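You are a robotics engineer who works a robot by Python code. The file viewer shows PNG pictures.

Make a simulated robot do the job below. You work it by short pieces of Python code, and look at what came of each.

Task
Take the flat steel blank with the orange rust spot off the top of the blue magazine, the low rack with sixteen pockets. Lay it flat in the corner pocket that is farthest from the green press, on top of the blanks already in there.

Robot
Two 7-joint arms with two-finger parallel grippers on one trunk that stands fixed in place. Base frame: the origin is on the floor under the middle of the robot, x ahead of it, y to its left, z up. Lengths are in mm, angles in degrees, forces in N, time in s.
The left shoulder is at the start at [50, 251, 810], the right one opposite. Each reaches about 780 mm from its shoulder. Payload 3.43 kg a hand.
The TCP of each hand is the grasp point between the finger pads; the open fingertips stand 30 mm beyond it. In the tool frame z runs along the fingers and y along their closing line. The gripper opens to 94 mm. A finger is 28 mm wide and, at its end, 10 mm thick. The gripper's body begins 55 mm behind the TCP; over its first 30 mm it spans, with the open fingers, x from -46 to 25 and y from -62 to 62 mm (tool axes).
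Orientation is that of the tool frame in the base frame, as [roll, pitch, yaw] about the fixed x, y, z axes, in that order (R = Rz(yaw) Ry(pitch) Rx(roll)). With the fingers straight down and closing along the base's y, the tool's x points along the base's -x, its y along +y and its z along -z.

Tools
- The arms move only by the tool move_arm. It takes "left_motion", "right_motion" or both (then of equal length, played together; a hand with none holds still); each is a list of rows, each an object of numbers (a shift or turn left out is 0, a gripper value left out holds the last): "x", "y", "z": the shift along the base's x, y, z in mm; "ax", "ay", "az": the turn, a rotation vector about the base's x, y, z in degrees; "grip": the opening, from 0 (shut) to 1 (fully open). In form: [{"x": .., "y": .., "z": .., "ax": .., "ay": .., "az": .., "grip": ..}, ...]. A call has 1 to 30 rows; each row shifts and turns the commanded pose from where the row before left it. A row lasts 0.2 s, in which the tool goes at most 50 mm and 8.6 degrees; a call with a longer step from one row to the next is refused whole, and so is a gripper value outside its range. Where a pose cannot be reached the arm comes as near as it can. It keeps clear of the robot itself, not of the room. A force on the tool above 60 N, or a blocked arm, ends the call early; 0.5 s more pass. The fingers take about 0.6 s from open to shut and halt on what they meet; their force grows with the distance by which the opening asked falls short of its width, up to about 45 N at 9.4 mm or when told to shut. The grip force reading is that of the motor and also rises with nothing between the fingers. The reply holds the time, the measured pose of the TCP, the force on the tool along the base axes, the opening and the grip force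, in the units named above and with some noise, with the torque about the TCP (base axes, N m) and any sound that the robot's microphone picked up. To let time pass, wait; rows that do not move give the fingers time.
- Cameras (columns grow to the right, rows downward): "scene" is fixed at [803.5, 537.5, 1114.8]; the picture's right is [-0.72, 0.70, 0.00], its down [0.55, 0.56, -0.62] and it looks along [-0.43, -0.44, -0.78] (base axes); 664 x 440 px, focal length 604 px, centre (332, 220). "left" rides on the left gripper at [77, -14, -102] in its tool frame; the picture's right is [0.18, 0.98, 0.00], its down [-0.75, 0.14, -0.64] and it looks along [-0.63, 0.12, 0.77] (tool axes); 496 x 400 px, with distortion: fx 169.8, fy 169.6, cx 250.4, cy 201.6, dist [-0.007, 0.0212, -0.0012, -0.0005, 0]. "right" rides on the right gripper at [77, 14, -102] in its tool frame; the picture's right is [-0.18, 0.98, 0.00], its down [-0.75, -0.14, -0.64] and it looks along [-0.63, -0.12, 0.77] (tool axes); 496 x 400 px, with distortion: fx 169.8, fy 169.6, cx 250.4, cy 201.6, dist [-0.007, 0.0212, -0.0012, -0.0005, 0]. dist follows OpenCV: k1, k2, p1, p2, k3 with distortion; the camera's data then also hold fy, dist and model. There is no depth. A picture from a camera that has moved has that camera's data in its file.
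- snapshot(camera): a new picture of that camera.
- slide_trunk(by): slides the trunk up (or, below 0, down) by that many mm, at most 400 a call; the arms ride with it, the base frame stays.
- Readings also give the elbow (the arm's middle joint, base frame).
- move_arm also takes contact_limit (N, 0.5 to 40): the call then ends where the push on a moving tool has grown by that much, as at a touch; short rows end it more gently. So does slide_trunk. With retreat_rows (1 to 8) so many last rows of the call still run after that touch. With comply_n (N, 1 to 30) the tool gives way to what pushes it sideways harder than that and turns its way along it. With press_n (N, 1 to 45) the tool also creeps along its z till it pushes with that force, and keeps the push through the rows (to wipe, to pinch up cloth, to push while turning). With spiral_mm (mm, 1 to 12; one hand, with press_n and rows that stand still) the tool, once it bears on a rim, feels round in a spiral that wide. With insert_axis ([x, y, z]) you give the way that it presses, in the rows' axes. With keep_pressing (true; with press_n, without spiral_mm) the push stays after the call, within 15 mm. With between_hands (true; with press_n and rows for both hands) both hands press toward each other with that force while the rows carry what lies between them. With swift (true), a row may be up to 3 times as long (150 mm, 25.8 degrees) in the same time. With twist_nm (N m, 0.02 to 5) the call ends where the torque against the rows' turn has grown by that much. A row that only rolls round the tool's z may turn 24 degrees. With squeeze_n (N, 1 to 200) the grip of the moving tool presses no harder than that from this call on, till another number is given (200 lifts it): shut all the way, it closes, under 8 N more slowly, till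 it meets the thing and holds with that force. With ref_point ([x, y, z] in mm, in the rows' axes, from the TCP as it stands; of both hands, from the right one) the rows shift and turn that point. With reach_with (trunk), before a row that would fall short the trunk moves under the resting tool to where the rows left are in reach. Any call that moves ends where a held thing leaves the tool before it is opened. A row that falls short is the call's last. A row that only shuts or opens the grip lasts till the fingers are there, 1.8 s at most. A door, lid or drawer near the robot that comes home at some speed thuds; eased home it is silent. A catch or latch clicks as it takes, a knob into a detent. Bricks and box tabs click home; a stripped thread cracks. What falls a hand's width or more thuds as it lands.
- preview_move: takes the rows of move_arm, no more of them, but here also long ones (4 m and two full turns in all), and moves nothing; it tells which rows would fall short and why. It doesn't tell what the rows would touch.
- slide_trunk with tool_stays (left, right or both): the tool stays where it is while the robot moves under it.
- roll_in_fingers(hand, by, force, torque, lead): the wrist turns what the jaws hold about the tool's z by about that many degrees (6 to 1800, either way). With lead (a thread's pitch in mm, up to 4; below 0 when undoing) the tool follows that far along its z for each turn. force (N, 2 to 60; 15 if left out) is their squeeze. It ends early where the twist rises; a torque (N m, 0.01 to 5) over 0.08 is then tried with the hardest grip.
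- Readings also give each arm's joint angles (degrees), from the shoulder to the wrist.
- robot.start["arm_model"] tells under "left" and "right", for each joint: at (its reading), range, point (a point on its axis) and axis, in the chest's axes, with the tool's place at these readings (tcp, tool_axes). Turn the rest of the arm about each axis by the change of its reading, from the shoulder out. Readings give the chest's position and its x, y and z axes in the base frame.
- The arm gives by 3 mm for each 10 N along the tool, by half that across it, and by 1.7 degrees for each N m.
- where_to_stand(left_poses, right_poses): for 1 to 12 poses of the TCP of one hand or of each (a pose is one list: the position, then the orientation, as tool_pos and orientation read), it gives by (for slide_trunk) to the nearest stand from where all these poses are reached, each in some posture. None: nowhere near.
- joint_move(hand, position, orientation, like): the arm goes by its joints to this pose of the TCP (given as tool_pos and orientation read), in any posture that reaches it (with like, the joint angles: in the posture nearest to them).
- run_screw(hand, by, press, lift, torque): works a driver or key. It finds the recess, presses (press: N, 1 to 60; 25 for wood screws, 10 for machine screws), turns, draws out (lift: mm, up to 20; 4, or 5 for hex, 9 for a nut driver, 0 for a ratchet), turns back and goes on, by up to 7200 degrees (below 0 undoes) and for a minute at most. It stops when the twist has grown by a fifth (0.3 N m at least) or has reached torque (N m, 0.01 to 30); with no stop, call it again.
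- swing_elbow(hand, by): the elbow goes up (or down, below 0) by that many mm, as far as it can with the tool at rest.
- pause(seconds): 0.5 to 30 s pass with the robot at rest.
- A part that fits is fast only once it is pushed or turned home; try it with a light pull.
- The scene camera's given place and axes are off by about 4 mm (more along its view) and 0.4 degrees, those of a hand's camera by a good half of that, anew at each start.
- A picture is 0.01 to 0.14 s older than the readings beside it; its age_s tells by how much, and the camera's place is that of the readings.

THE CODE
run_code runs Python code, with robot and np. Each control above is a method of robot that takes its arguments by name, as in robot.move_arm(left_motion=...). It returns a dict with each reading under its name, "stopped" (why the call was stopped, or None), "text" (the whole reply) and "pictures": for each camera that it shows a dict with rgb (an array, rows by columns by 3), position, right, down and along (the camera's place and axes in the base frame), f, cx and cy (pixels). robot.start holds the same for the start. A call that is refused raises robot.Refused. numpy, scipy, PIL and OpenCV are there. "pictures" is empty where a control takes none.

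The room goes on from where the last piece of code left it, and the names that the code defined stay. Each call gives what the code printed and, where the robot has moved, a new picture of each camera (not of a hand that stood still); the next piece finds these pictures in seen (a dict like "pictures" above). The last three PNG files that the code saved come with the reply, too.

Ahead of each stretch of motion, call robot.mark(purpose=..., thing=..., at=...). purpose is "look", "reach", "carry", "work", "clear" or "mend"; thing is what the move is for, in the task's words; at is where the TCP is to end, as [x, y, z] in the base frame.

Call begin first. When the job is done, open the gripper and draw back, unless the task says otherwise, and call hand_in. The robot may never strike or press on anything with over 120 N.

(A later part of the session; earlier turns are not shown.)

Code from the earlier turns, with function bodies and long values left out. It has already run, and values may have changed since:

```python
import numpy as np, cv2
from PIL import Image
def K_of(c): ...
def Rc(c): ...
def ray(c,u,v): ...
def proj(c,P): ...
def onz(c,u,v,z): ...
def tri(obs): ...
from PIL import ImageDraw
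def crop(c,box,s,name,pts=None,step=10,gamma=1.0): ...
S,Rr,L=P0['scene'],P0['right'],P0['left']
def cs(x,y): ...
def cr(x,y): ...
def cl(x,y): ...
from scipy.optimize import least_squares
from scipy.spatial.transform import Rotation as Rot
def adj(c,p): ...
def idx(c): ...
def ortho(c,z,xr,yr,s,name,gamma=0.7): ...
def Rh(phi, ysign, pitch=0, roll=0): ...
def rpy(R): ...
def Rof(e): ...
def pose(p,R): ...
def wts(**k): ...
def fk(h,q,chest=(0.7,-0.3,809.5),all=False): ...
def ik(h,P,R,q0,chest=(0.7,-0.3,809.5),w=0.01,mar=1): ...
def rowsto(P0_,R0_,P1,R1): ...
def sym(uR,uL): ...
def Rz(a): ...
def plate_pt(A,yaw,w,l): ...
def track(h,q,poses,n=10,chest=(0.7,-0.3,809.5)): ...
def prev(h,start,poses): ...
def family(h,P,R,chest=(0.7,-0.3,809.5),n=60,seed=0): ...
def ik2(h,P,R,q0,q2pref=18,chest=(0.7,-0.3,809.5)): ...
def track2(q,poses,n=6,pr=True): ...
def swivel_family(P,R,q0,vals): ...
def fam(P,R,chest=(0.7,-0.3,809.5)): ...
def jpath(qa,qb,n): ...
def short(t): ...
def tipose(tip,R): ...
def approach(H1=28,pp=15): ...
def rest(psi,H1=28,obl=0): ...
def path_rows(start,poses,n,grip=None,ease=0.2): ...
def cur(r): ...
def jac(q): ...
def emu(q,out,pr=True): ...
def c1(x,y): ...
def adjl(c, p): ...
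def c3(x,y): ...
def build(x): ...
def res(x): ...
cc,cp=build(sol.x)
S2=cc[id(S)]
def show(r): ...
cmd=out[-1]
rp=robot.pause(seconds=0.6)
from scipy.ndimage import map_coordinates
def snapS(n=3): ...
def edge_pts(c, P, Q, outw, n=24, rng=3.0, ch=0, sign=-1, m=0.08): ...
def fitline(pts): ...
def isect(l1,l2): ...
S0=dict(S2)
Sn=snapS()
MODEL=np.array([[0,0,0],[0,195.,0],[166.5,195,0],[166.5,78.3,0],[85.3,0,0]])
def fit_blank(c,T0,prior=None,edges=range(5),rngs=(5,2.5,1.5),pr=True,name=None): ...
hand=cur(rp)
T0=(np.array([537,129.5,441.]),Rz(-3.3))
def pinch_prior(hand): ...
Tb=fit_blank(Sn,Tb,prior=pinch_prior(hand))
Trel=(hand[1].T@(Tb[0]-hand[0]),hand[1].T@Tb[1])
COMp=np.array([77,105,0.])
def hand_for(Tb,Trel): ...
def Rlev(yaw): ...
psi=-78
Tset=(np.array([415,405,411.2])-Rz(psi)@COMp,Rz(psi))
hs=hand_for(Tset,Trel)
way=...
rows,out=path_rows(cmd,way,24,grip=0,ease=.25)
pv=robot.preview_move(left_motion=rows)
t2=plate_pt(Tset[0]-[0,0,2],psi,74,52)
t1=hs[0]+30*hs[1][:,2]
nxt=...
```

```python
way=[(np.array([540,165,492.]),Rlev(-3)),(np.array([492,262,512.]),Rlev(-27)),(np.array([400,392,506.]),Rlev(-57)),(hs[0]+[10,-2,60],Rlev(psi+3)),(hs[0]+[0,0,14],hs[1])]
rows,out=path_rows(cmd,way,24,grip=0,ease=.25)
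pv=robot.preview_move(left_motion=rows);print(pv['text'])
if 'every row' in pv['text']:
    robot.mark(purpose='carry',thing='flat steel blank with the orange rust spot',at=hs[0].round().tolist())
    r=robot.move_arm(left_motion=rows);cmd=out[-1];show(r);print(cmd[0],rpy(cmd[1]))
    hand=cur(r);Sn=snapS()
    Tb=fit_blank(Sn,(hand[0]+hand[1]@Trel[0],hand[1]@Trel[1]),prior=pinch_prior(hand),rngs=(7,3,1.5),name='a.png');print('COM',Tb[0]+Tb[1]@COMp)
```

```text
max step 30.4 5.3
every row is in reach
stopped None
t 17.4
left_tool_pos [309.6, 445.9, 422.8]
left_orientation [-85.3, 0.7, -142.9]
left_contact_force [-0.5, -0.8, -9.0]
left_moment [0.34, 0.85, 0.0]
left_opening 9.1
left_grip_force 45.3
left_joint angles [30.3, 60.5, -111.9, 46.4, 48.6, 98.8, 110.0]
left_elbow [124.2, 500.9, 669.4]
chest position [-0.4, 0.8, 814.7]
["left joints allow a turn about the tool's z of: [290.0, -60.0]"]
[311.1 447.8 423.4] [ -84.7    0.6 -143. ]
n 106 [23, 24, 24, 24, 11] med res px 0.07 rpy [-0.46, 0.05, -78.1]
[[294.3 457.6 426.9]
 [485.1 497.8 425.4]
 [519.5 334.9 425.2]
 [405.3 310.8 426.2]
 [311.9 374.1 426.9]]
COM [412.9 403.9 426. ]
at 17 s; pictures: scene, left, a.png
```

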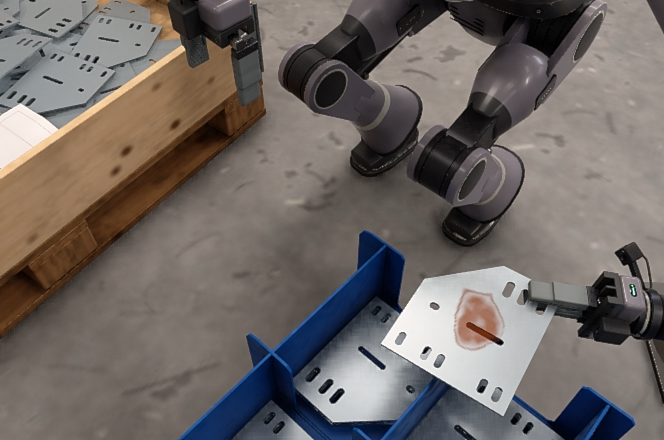

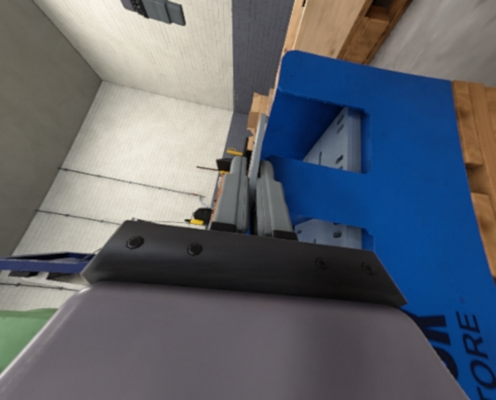

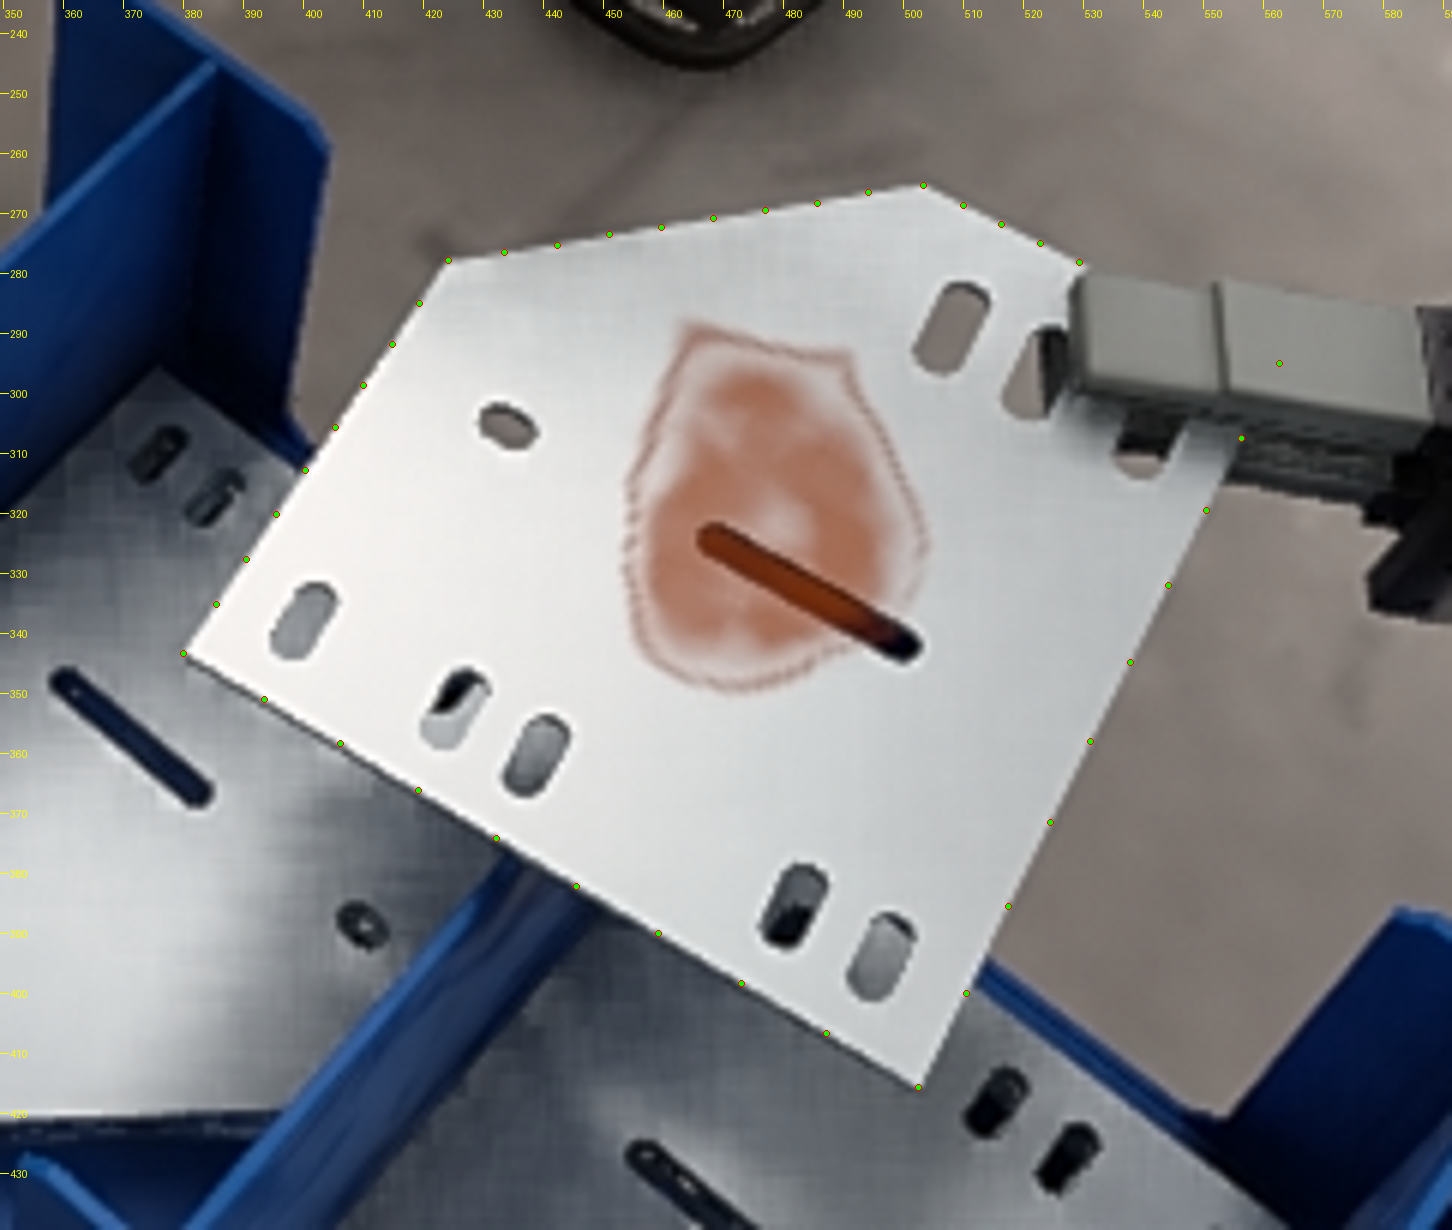

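```python
rows,out=path_rows(cmd,[(cmd[0]+[2.5,1,-10],cmd[1]),(cmd[0]+[2.5,1,-17],cmd[1])],7,grip=0,ease=0)
rows=[dict(x=1.5,y=.6,z=-4,grip=0),dict(x=1,y=.4,z=-4,grip=0),dict(z=-3)]+[dict(z=-1.5)]*5
r=robot.move_arm(left_motion=rows,contact_limit=6);show(r)
hand=cur(r);Sn=snapS()
Tb=fit_blank(Sn,(hand[0]+hand[1]@Trel[0],hand[1]@Trel[1]),prior=pinch_prior(hand),rngs=(7,3,1.5));print('COM',Tb[0]+Tb[1]@COMp)
crop(seen['left'],(200,80,320,240),8,'a.png',gamma=.7)
```

```text
max step 2.6 0.0
stopped stopped in row 7 (left hand): the force on the tool changed by as much as was asked; the commanded pose now lies on the row's line, as far along as the tool got
t 19.3
left_tool_pos [314.1, 448.5, 409.7]
left_orientation [-84.1, 1.2, -142.7]
left_contact_force [1.8, -0.1, -3.2]
left_moment [0.31, 0.48, 0.06]
left_opening 9.0
left_grip_force 44.7
left_joint angles [27.3, 55.0, -110.3, 36.4, 50.7, 102.7, 112.7]
left_elbow [130.7, 483.7, 646.6]
chest position [-0.6, 0.6, 814.7]
["left joints allow a turn about the tool's z of: [290.0, -60.0]", "stopped in row 7 (left hand): the force on the tool changed by as much as was asked; the commanded pose now lies on the row's line, as far along as the tool got"]
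n 107 [23, 24, 24, 24, 12] med res px 0.08 rpy [0.8, -0.93, -77.82]
[[299.3 460.3 414. ]
 [489.9 501.5 416.7]
 [525.  338.7 419.4]
 [411.  314.1 417.8]
 [317.3 376.9 415.4]]
COM [418.2 407.2 416.7]
at 19 s; pictures: scene, left, a.png
```

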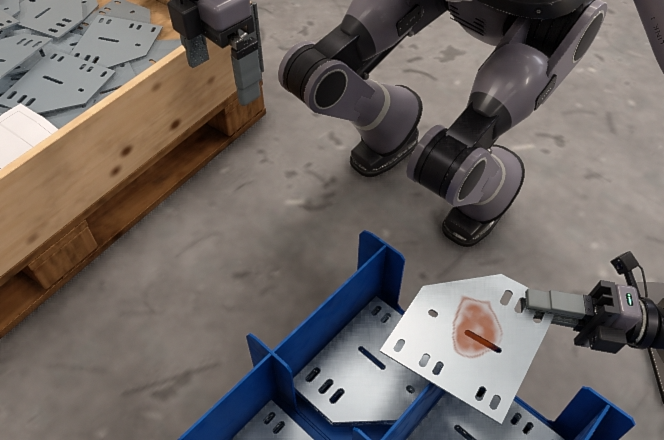

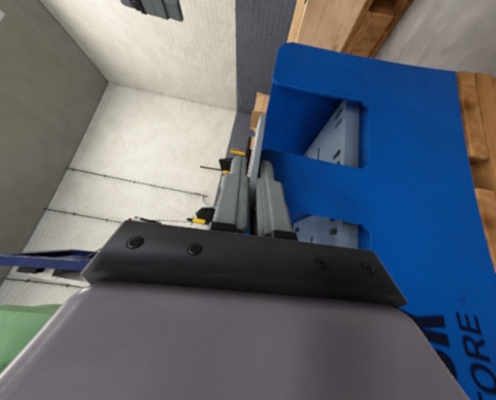

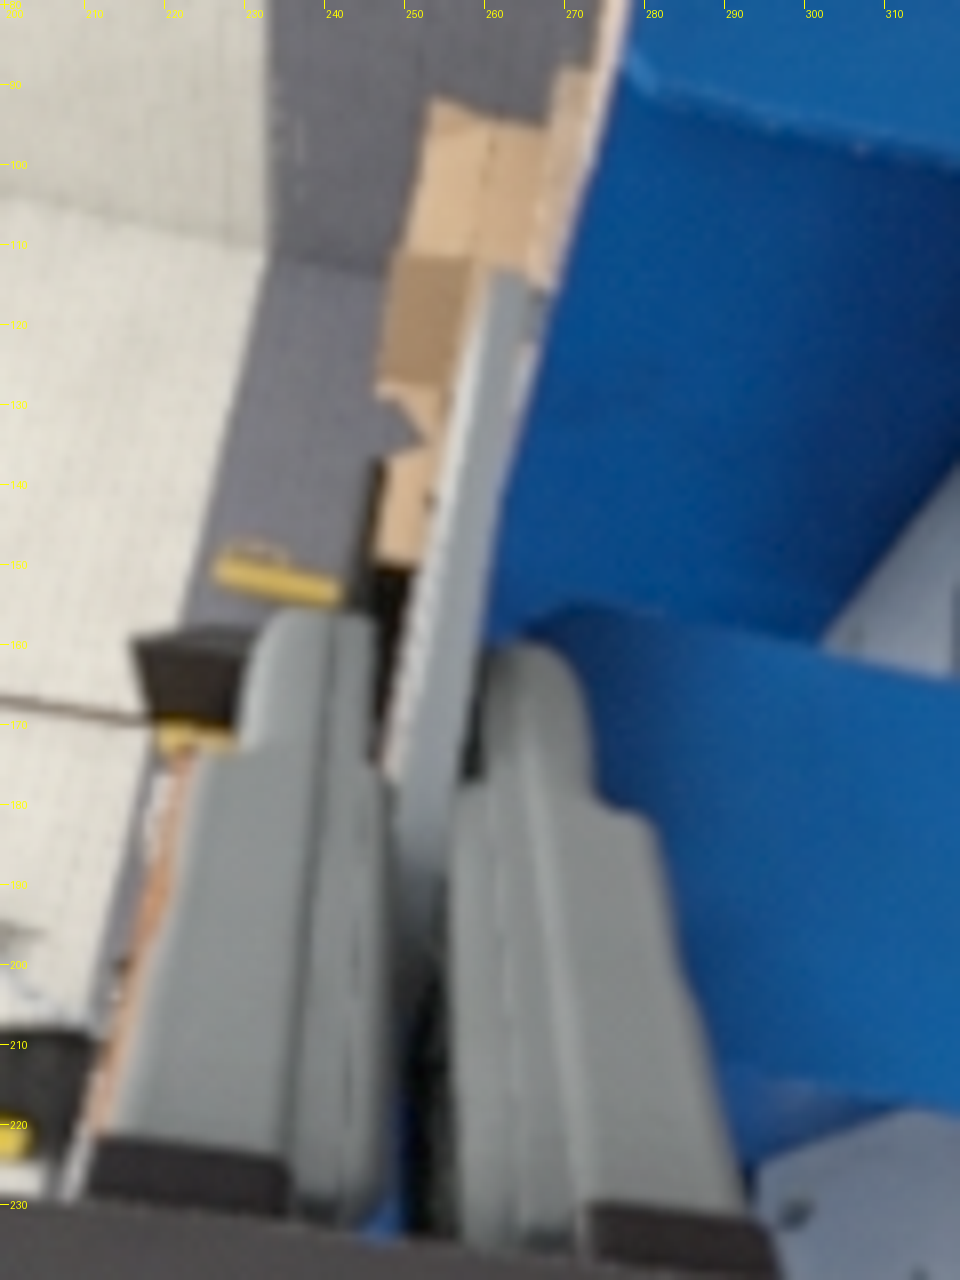

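```python
robot.mark(purpose='carry',thing='flat steel blank with the orange rust spot',at=[314,448,410])
hand=cur(r)
Rt=Rh(-52.8,-1,-3.5)
row=rowsto(hand[0],hand[1],hand[0]+[0,0,1.0],Rt); half={k:v/2 for k,v in row.items()}
r=robot.move_arm(left_motion=[dict(half,grip=0),dict(half,grip=0),dict(grip=.15),dict(grip=.22),dict(grip=.27),dict(grip=.27)]);show(r)
Sn=snapS()
flat=lambda z:(lambda p,R:[(p[2]-z)/.1,R[2,0]/.0005,R[2,1]/.0005])
Tb=fit_blank(Sn,Tb,rngs=(5,3,1.5));Tb=fit_blank(Sn,Tb,prior=flat(411.3),rngs=(3,1.5));print('COM',Tb[0]+Tb[1]@COMp)
crop(seen['left'],(200,80,320,240),8,'a.png',gamma=.7)
```

```text
stopped None
t 21.1
left_tool_pos [314.1, 448.4, 412.8]
left_orientation [-87.2, -0.6, -143.3]
left_contact_force [-0.7, 0.1, 0.5]
left_moment [0.0, 0.02, 0.02]
left_opening 25.7
left_grip_force 0.0
left_joint angles [29.7, 58.4, -111.6, 42.3, 48.3, 98.3, 112.8]
left_elbow [129.5, 492.5, 660.7]
chest position [-0.7, 0.5, 814.7]
["left joints allow a turn about the tool's z of: [290.0, -60.0]"]
n 105 [22, 24, 24, 24, 11] med res px 0.08 rpy [-1.32, 1.1, -77.92]
[[300.  460.2 419. ]
 [490.6 501.1 414.5]
 [525.4 338.3 411.3]
 [411.3 313.8 414. ]
 [317.8 376.8 417.4]]
n 105 [22, 24, 24, 24, 11] med res px 0.09 rpy [-1.32, 1.02, -77.91]
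[[299.9 460.2 418.8]
 [490.5 501.1 414.3]
 [525.4 338.3 411.4]
 [411.3 313.8 414.1]
 [317.8 376.8 417.3]]
COM [418.7 406.9 415. ]
at 21 s; pictures: scene, left, a.png
```

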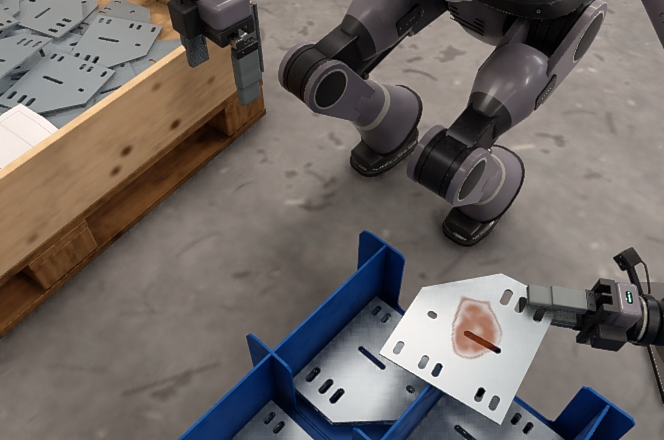

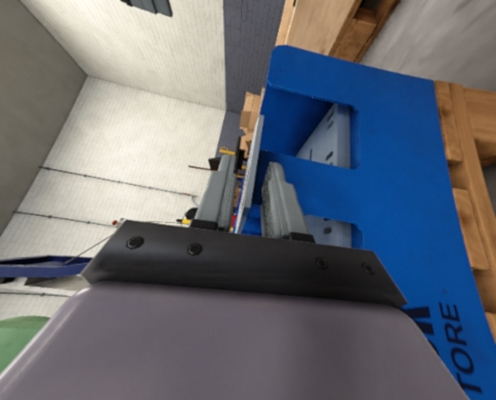

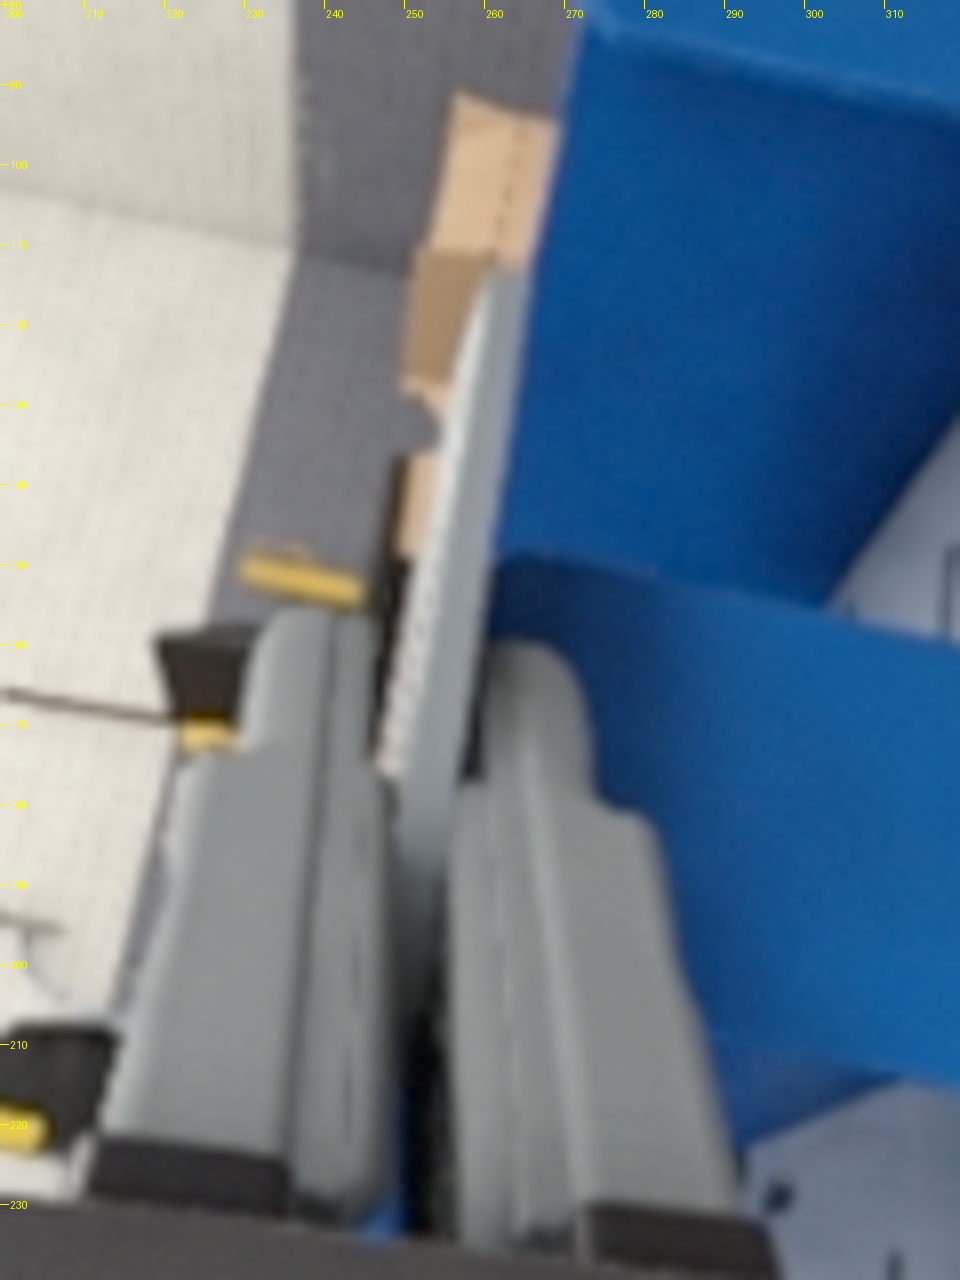

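```python
c=seen['left'];cL=adjl(c,cp[2]);W=Tb[0]+MODEL@Tb[1].T
pts=list(W)+list(W[[0,1,4]]-[0,0,4]);print(proj(cL,pts))
crop(c,(200,80,320,240),10,'a.png',gamma=.7,pts=proj(cL,pts))
```

```text
[[236.4 206.6]
 [228.6 253.9]
 [244.5 171.7]
 [253.2 124.8]
 [254.7 113.8]
 [242.9 207.8]
 [231.1 254.3]
 [259.4 114.9]]
at 21 s; pictures: a.png
```

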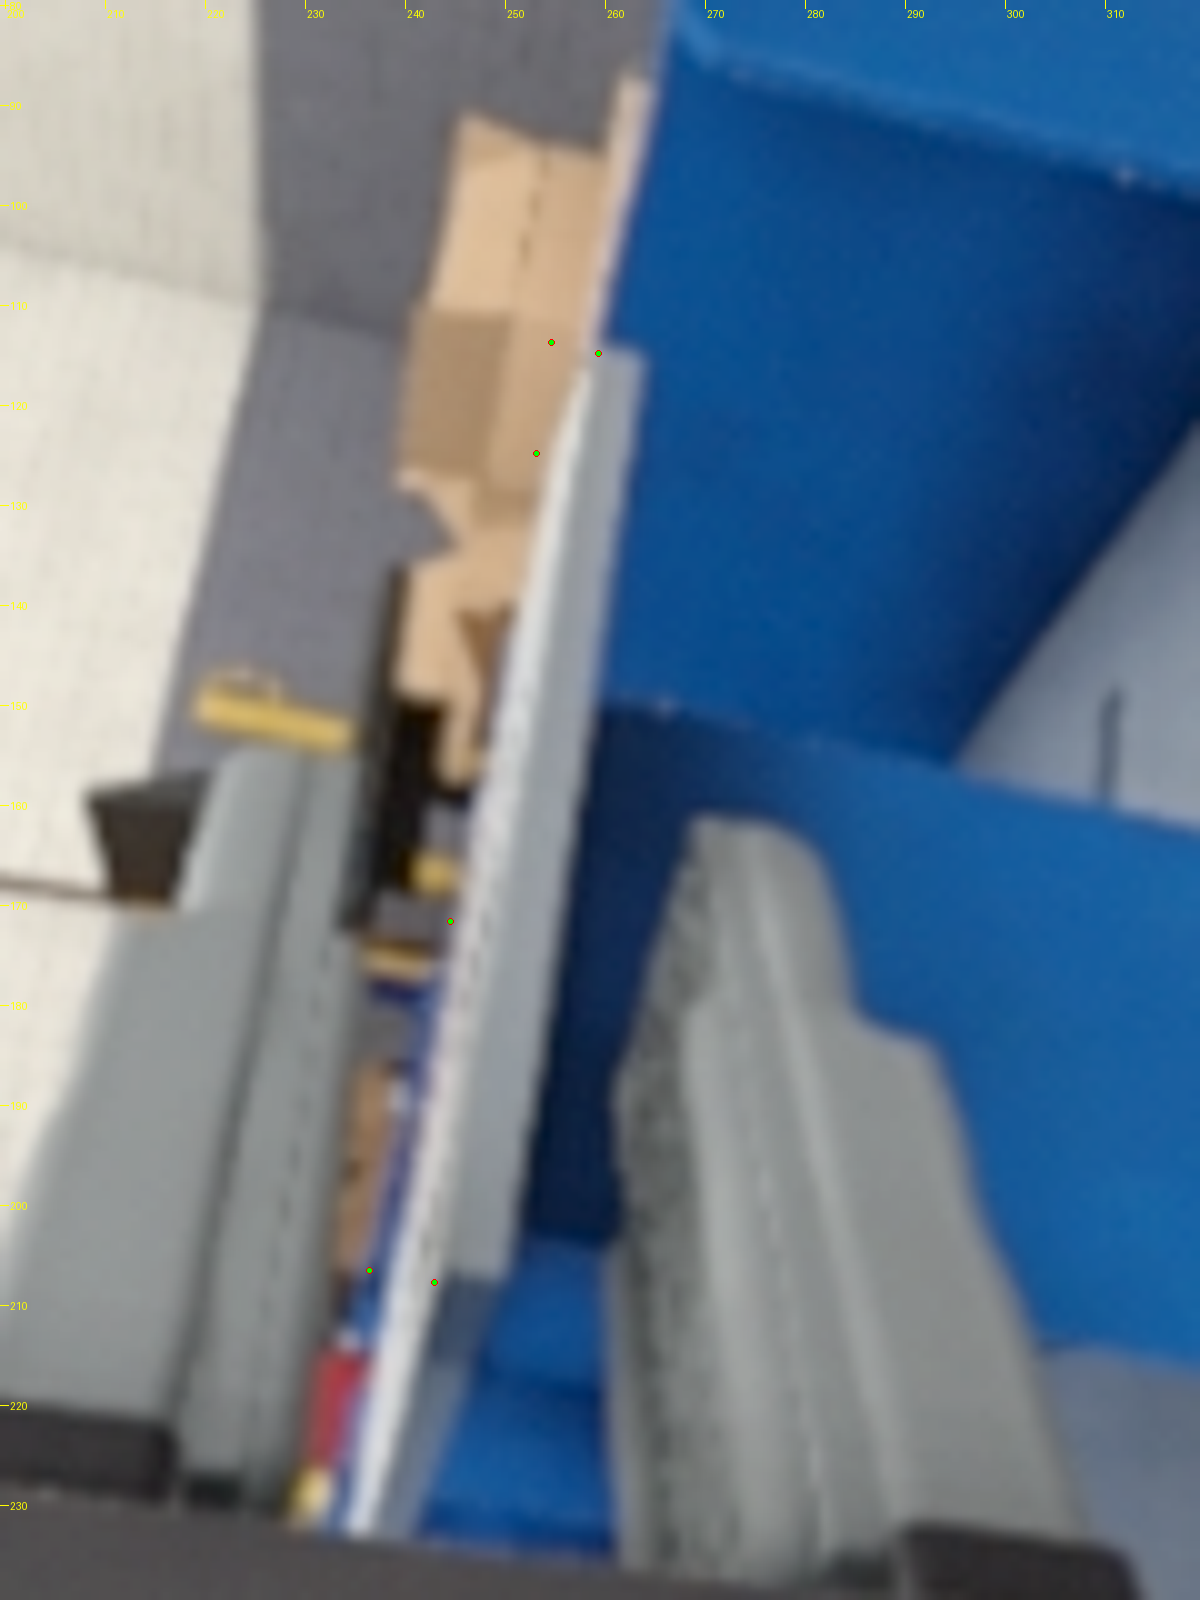

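```python
psi=-77.9; A2=np.array([297.3,459.7,411.9])
hand=cur(r)
t2=plate_pt(A2,psi,74,52); tm=plate_pt(A2,psi,55,38)
g2=tipose(t2-[0,0,.3],Rh(psi+90,-1,0.3))
rows,out=path_rows(hand,[tipose(tm,Rh(-20,-1,-1)),g2],14,grip=np.r_[.32,.36,np.full(9,.38),.34,.3,.26],ease=.25)
nxt=[tipose(t2+[10,-5,30],Rh(psi+88,-1)),(np.array([424,326,440.]),Rh(3,-1)),(np.array([424,326,370.]),Rh(3,-1,3)),(np.array([424,326,310.]),Rh(3,-1,6)),(np.array([385,326,310.]),Rh(0,-1,6)),(np.array([360,328,312.]),Rh(-4,-1,6)),(np.array([340,345,400.]),Rh(-8,-1,15))]
pv=robot.preview_move(left_motion=rows);print(pv['text'])
print(short(prev('left',hand,out+nxt)['text']))
_=emu(np.array(r['left_joint angles']),out[1::2]+nxt)
```

```text
max step 6.8 5.7
every row is in reach
every row is in reach
[314.2 445.4 412.5] [  29.9   62.7 -110.8   51.8   50.7   92.9  108.6] [121.  506.6 673.1]
[315.1 438.1 411.8] [  27.6   66.5 -108.6   64.    59.1   85.5   99.9] [108.1 516.2 686.1]
[316.7 429.4 411.4] [  24.6   68.5 -106.1   74.6   70.    80.8   89.3] [ 98.7 520.6 691.8]
[319.1 419.7 411.4] [  21.8   68.5 -103.3   83.4   82.2   79.5   78. ] [ 93.7 520.5 689.6]
[324.2 408.8 411.4] [  19.6   66.5 -100.3   90.2   94.4   81.2   67. ] [ 93.3 515.9 679.6]
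[330.8 397.5 411.6] [ 18.3  63.1 -97.1  94.7 105.2  85.2  57.5] [ 96.3 507.1 663.9]
[334.3 392.  411.8] [ 17.9  61.  -95.4  96.2 109.8  87.6  53.4] [ 98.8 501.3 654.9]
[344.1 388.  441.9] [ 20.2  65.4 -95.1 102.9 109.2  85.3  50.8] [ 98.  513.2 675.8]
[424. 326. 440.] [ 28.4  56.5 -92.7  97.1 111.   73.4  46. ] [135.9 488.  650. ]
[424. 326. 370.] [ 25.8  47.6 -94.2  80.9 109.6  71.9  53.7] [143.4 457.  614.9]
[424. 326. 310.] [ 23.9  38.5 -95.4  63.9 108.5  69.3  62. ] [148.3 420.6 584.5]
[385. 326. 310.] [ 21.1  41.9 -97.6  68.4 105.   72.8  62.6] [132.8 434.9 589.6]
[360. 328. 312.] [  20.    44.7 -100.    70.7  100.9   74.3   64.4] [124.4 446.3 596.6]
[340. 345. 400.] [  25.9   67.9 -101.4  103.3  105.    63.2   52.5] [104.  519.2 690.6]
at 21 s; pictures: scene
```

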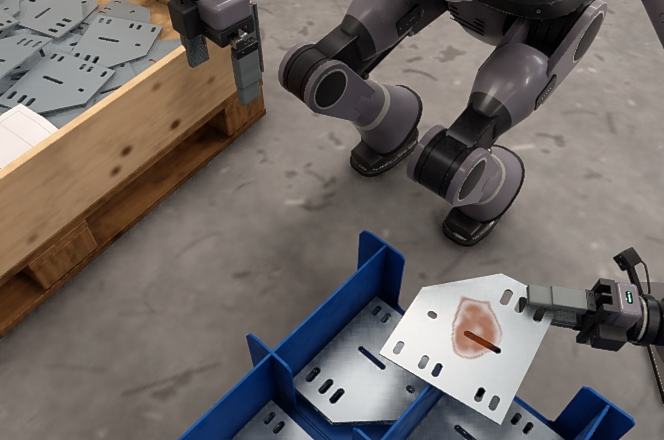

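```python
robot.mark(purpose='reach',thing='flat steel blank with the orange rust spot (its short edge)',at=g2[0].round().tolist())
r=robot.move_arm(left_motion=rows);cmd=out[-1];show(r);print(cmd[0],rpy(cmd[1]))
Sn=snapS();Tb2=fit_blank(Sn,Tb,rngs=(3,1.5))
c=robot.snapshot(camera='left')['pictures']['left'];cL=adjl(c,cp[2])
W=A2+[0,0,2]+MODEL@Rz(psi).T-np.outer(MODEL[:,1]*.012,[0,0,1])
pts=list(W)+list(W-[0,0,4]);print(proj(cL,pts))
crop(c,(200,80,320,240),10,'a.png',gamma=.7,pts=proj(cL,pts))
```

```text
stopped None
t 24.4
left_tool_pos [333.8, 393.2, 412.2]
left_orientation [-90.3, 0.0, -77.6]
left_contact_force [-0.3, -0.4, -0.6]
left_moment [0.01, -0.03, 0.03]
left_opening 24.8
left_grip_force 0.0
left_joint angles [16.7, 60.1, -94.1, 94.7, 109.5, 87.3, 53.7]
left_elbow [95.1, 496.6, 655.6]
chest position [-0.7, 0.5, 814.7]
["left joints allow a turn about the tool's z of: [230.0, -120.0]"]
[334.3 392.  411.8] [-90.3   0.  -77.9]
n 113 [24, 24, 24, 24, 17] med res px 0.07 rpy [-1.21, 0.89, -77.88]
[[299.8 460.1 418.3]
 [490.4 501.1 414.1]
 [525.4 338.3 411.6]
 [411.3 313.8 414. ]
 [317.7 376.7 417. ]]
[[231.5 273. ]
 [241.3 165.8]
 [263.6  33.4]
 [274.8  11.5]
 [249.1 199.1]
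 [236.  273.3]
 [243.5 166.2]
 [267.1  34.4]
 [281.3  13.4]
 [256.1 200.1]]
at 24 s; pictures: scene, left, a.png
```

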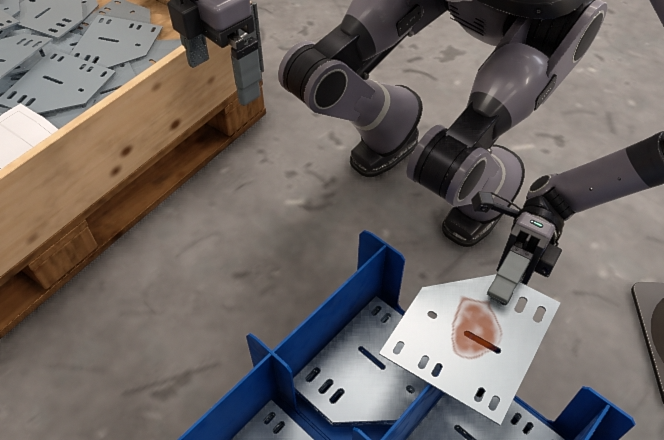

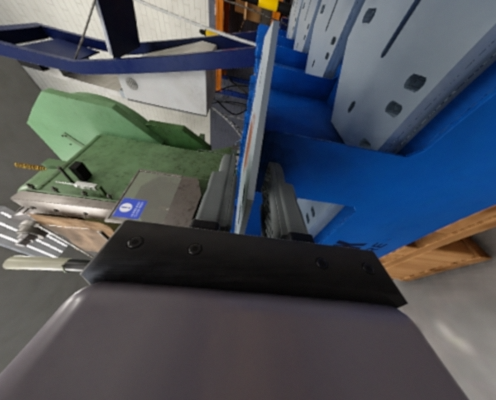

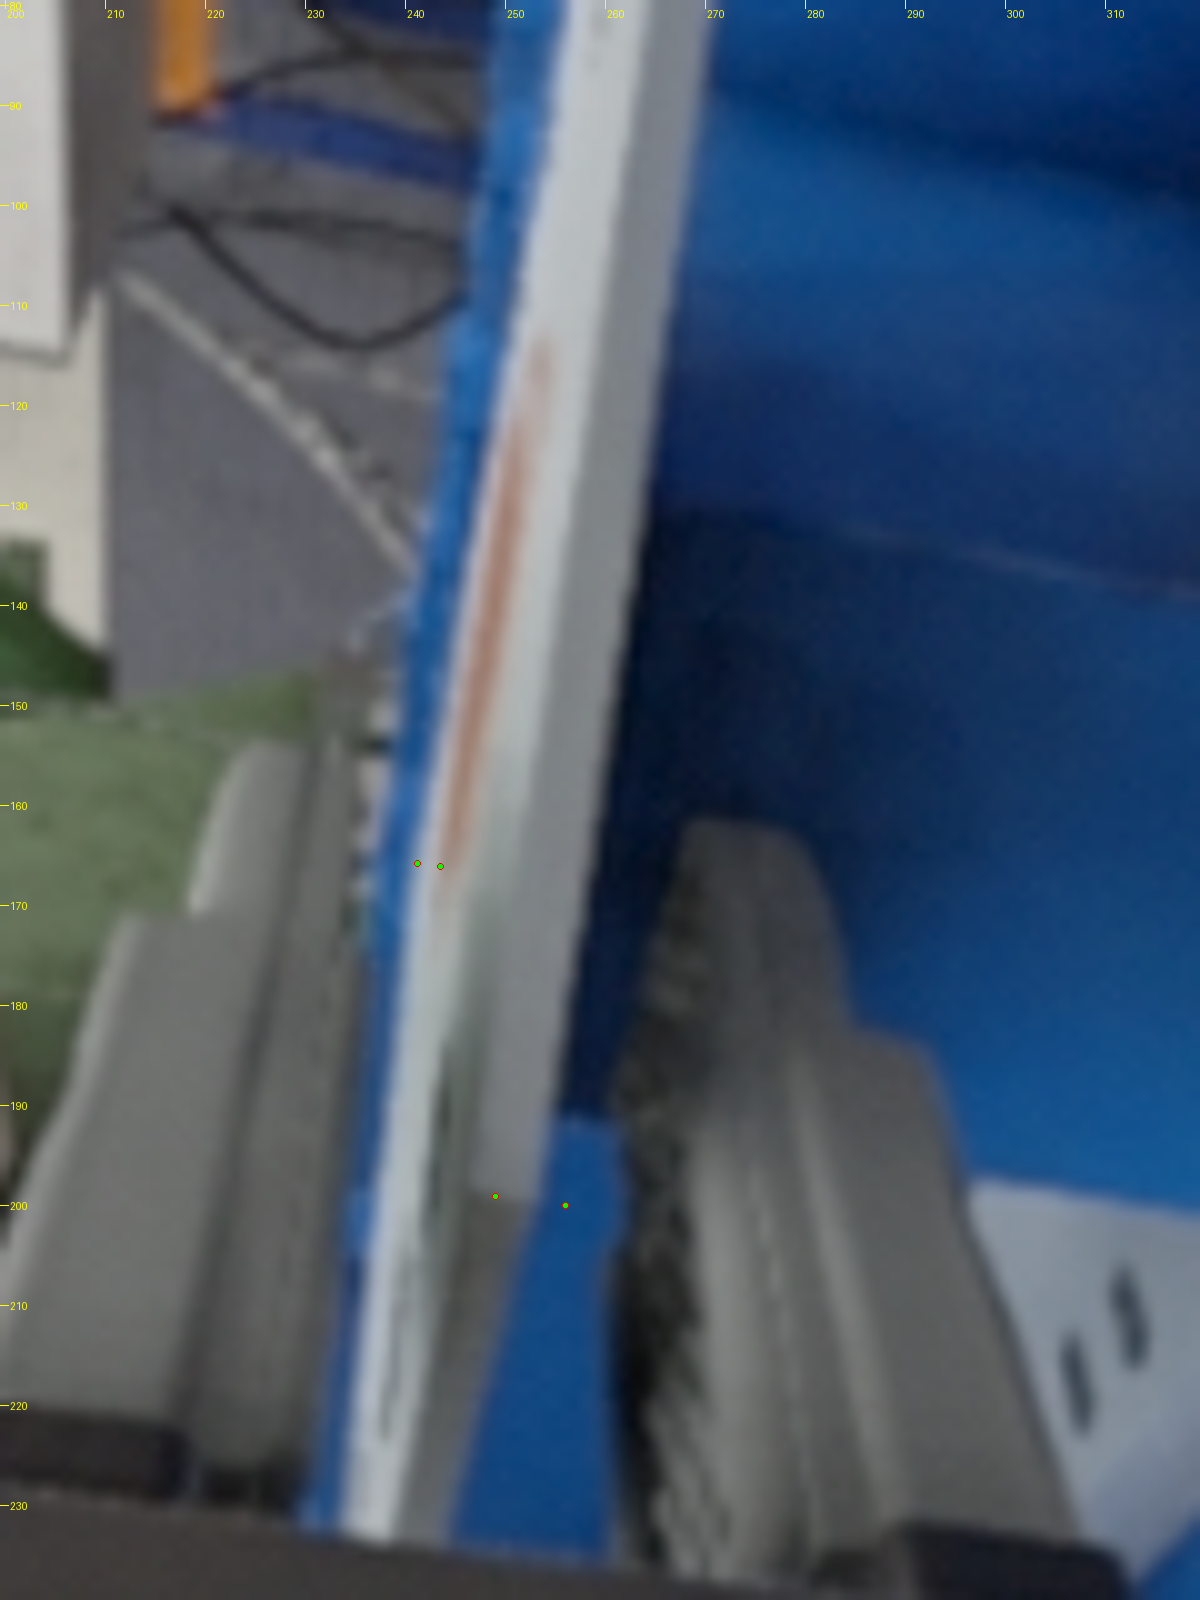

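```python
Smag=Sn
def ortho_arr(c,z,xs,ys,yaw=2.9,org=(0,0)):
    X,Y=np.meshgrid(xs,ys,indexing='ij'); P=np.stack([X,Y,np.zeros_like(X)],-1).reshape(-1,3)@Rz(yaw).T+[org[0],org[1],z]
    uv=proj(c,P); return np.stack([map_coordinates(c['rgb'][...,k].astype(float),[uv[:,1],uv[:,0]],order=1) for k in range(3)],-1).reshape(len(xs),len(ys),3)
ORG=(387,315)
np.set_printoptions(precision=1,suppress=True,linewidth=200)
for nm,c,xr in (('w1 near',S0,(20,60)),('w1 mid',Smag,(100,140)),('w1 far',Smag,(175,210))):
    ys=np.arange(-94,-78,.5); a=ortho_arr(c,407,np.arange(*xr,1.),ys,org=ORG).mean(0); print(nm);print(ys);print(a[:,0].round());print(a[:,1].round())
for nm,c,xr in (('w2 near',S0,(20,60)),('w2 mid',S0,(100,140)),('w2 far',S0,(160,185))):
    ys=np.arange(80,96,.5); a=ortho_arr(c,407,np.arange(*xr,1.),ys,org=ORG).mean(0); print(nm);print(ys);print(a[:,0].round());print(a[:,1].round())
for nm,c,z in (('a',Smag,407),('b',Smag,289.2)):
    a=ortho_arr(c,z,np.arange(270,-30,-.25),np.arange(130,-140,-.25),org=ORG); im=Image.fromarray((255*(a/255)**.6).astype(np.uint8)); d=ImageDraw.Draw(im)
    for x in range(-20,270,20):
        d.text((2,(270-x)*4-5),str(x),fill='yellow')
        for y in range(-120,130,20): d.ellipse([(130-y)*4-1,(270-x)*4-1,(130-y)*4+1,(270-x)*4+1],fill='red'); d.text(((130-y)*4,2),str(y),fill='yellow')
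    im.save(nm+'.png')
```

```text
w1 near
[-94.  -93.5 -93.  -92.5 -92.  -91.5 -91.  -90.5 -90.  -89.5 -89.  -88.5 -88.  -87.5 -87.  -86.5 -86.  -85.5 -85.  -84.5 -84.  -83.5 -83.  -82.5 -82.  -81.5 -81.  -80.5 -80.  -79.5 -79.  -78.5]
[22. 20. 18. 16. 13. 10.  7.  5.  5.  9. 16. 24. 31. 35. 35. 32. 28. 21. 14.  8.  5.  4.  5.  5.  6.  7.  7.  7.  7.  6.  6.  6.]
[35. 34. 32. 31. 29. 27. 26. 26. 29. 36. 46. 57. 67. 73. 74. 73. 68. 60. 52. 44. 39. 37. 36. 36. 35. 35. 34. 34. 34. 33. 33. 32.]
w1 mid
[-94.  -93.5 -93.  -92.5 -92.  -91.5 -91.  -90.5 -90.  -89.5 -89.  -88.5 -88.  -87.5 -87.  -86.5 -86.  -85.5 -85.  -84.5 -84.  -83.5 -83.  -82.5 -82.  -81.5 -81.  -80.5 -80.  -79.5 -79.  -78.5]
[94. 94. 94. 94. 94. 93. 92. 90. 86. 82. 76. 70. 64. 60. 56. 53. 48. 39. 28. 16.  8.  4.  3.  5.  7.  8. 10. 10. 11. 11. 11. 12.]
[85. 86. 86. 86. 86. 86. 87. 87. 88. 88. 88. 89. 89. 91. 93. 93. 90. 82. 70. 56. 46. 39. 37. 37. 38. 38. 39. 39. 39. 39. 39. 40.]
w1 far
[-94.  -93.5 -93.  -92.5 -92.  -91.5 -91.  -90.5 -90.  -89.5 -89.  -88.5 -88.  -87.5 -87.  -86.5 -86.  -85.5 -85.  -84.5 -84.  -83.5 -83.  -82.5 -82.  -81.5 -81.  -80.5 -80.  -79.5 -79.  -78.5]
[94. 94. 94. 94. 94. 94. 93. 91. 88. 85. 80. 74. 68. 63. 59. 55. 51. 44. 33. 22. 12.  6.  5.  6.  7.  8.  9.  9.  8.  8.  8.  9.]
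[86. 86. 86. 86. 86. 86. 86. 87. 87. 88. 88. 89. 90. 92. 93. 94. 93. 88. 77. 64. 52. 44. 41. 41. 41. 41. 40. 40. 39. 39. 39. 39.]
w2 near
[80.  80.5 81.  81.5 82.  82.5 83.  83.5 84.  84.5 85.  85.5 86.  86.5 87.  87.5 88.  88.5 89.  89.5 90.  90.5 91.  91.5 92.  92.5 93.  93.5 94.  94.5 95.  95.5]
[ 4.  4.  4.  4.  4.  4.  3.  2.  1.  0.  0.  3. 10. 21. 33. 41. 42. 42. 39. 33. 26. 19. 15. 14. 15. 17. 18. 18. 18. 17. 17. 17.]
[19. 19. 19. 18. 18. 18. 18. 17. 17. 16. 18. 25. 39. 56. 73. 84. 88. 88. 85. 78. 67. 57. 49. 45. 44. 43. 43. 42. 41. 40. 39. 38.]
w2 mid
[80.  80.5 81.  81.5 82.  82.5 83.  83.5 84.  84.5 85.  85.5 86.  86.5 87.  87.5 88.  88.5 89.  89.5 90.  90.5 91.  91.5 92.  92.5 93.  93.5 94.  94.5 95.  95.5]
[177. 177. 176. 176. 176. 176. 175. 175. 176. 176. 178. 176. 165. 137. 100.  66.  45.  36.  34.  31.  27.  25.  25.  28.  33.  38.  42.  45.  47.  46.  44.  41.]
[180. 180. 179. 179. 179. 178. 178. 178. 178. 180. 182. 182. 173. 150. 118.  90.  75.  71.  71.  69.  65.  60.  57.  58.  60.  63.  66.  68.  69.  69.  67.  64.]
w2 far
[80.  80.5 81.  81.5 82.  82.5 83.  83.5 84.  84.5 85.  85.5 86.  86.5 87.  87.5 88.  88.5 89.  89.5 90.  90.5 91.  91.5 92.  92.5 93.  93.5 94.  94.5 95.  95.5]
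[156. 155. 154. 153. 152. 151. 150. 149. 149. 148. 148. 147. 140. 121.  94.  69.  56.  50.  48.  45.  39.  34.  32.  32.  32.  32.  33.  35.  38.  42.  45.  47.]
[160. 159. 158. 157. 156. 155. 154. 153. 153. 153. 154. 154. 150. 135. 114.  95.  88.  87.  88.  85.  79.  71.  66.  64.  61.  59.  59.  61.  63.  66.  68.  70.]
at 24 s; pictures: a.png, b.png
```

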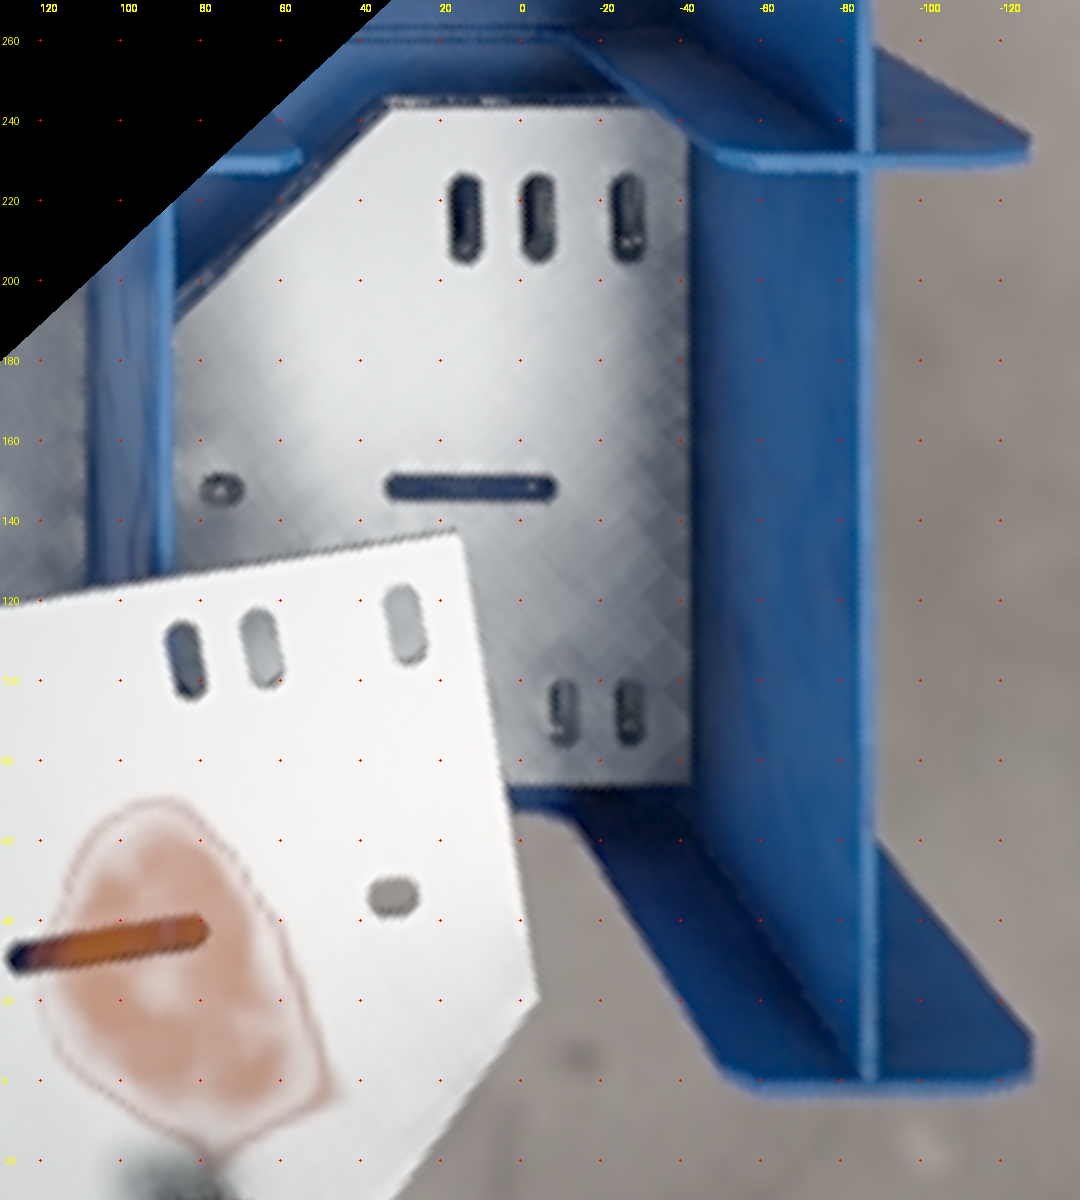

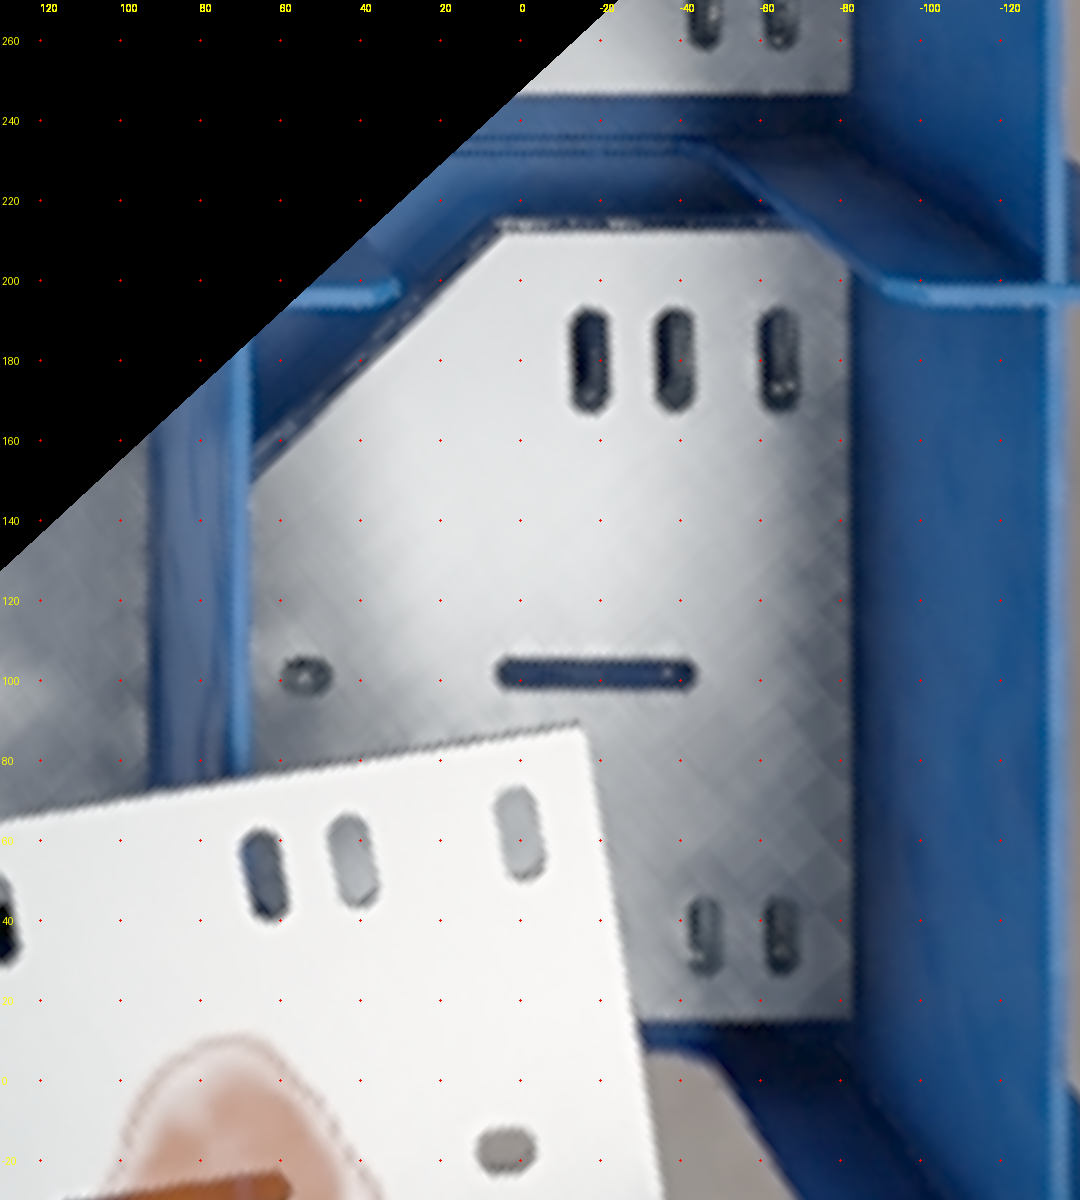

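```python
PY=3.05; PO=np.array([387,315,0.])+Rz(2.9)@[0,0.55,0]   # pocket frame: origin mid front wall (inner face)
def pk(P): return (np.atleast_2d(P)-PO)@Rz(PY)
robot.mark(purpose='reach',thing='flat steel blank with the orange rust spot (its short edge)',at=[334,393,413])
r=robot.move_arm(left_motion=[dict(z=1.0,grip=0),dict(grip=0),dict(grip=0),dict(grip=0)]);cmd=(cmd[0]+[0,0,1],cmd[1]);show(r)
hand=cur(r);Sn=snapS();Tb=fit_blank(Sn,Tb2,rngs=(3,1.5))
if r['left_grip_force']>35 and 5<r['left_opening']<11:
    tcp_over=PO+Rz(PY)@[37,10,0]+[0,0,441]
    way=[(cmd[0]+[1,0,12],Rh(12.1,-1,-.5)),(cmd[0]+[22,-24,34],Rh(9,-1,1)),(tcp_over+[-22,6,8],Rh(4,-1,4.5)),(tcp_over,Rh(PY,-1,6.5))]
    rows,out=path_rows(cmd,way,13,grip=0,ease=.3)
    for p,R in out:
        print(p,'far z',(p+R@[0,2,173])[2].round(1),'finger',pk(p+R@[-14,19,30])[0],'bump',pk(p+R@[-46,0,-55])[0])
    pv=robot.preview_move(left_motion=rows);print(pv['text'])
```

```text
stopped None
t 25.3
left_tool_pos [333.9, 392.3, 412.1]
left_orientation [-90.5, 0.0, -77.5]
left_contact_force [0.2, -1.2, 2.4]
left_moment [0.0, 0.17, -0.02]
left_opening 8.2
left_grip_force 45.3
left_joint angles [16.8, 60.4, -94.0, 95.4, 109.7, 87.0, 53.4]
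left_elbow [97.7, 500.6, 660.3]
chest position [-0.8, 0.4, 814.8]
["left joints allow a turn about the tool's z of: [230.0, -120.0]"]
n 113 [24, 24, 24, 24, 17] med res px 0.05 rpy [-1.0, 0.89, -77.88]
[[299.8 460.1 418. ]
 [490.4 501.1 414.6]
 [525.4 338.3 412. ]
 [411.3 313.8 414. ]
 [317.7 376.7 416.7]]
max step 14.7 1.7
[334.4 392.  416.7] far z 414.6 finger [-21.   97.6 397.7] bump [-109.9  115.9  416.7]
[335.1 392.  423.5] far z 422.8 finger [-20.2  97.6 404.7] bump [-109.3  115.8  423.1]
[337.7 389.8 431.4] far z 431.4 finger [-17.5  95.2 412.8] bump [-106.6  113.9  430.8]
[344.7 381.2 440.4] far z 439.0 finger [-10.8  85.7 421.5] bump [-99.4 106.  440.2]
[353.5 370.8 446.1] far z 442.0 finger [ -2.5  74.2 426.7] bump [-90.3  96.6 446.7]
[362.1 362.4 447.4] far z 440.6 finger [  5.8  64.6 427.6] bump [-81.1  89.1 448.9]
[371.8 353.5 448.1] far z 439.1 finger [ 15.1  54.5 427.9] bump [-70.9  81.  450.4]
[382.3 344.8 448.6] far z 437.4 finger [ 25.2  44.7 428.1] bump [-60.   73.  451.6]
[393.3 337.4 448.9] far z 435.4 finger [ 35.8  36.3 428. ] bump [-48.6  66.1 452.6]
[404.4 332.4 448.7] far z 432.4 finger [ 46.4  30.3 427.3] bump [-37.1  61.1 453.3]
[413.6 329.5 445.7] far z 426.8 finger [ 55.2  26.7 423.9] bump [-27.7  58.2 451.1]
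[420.  328.1 442.6] far z 422.0 finger [ 61.4  24.8 420.5] bump [-21.1  56.6 448.6]
[423.4 327.5 441. ] far z 419.4 finger [ 64.7  24.  418.7] bump [-17.6  56.  447.2]
every row is in reach
at 25 s; pictures: scene, left
```

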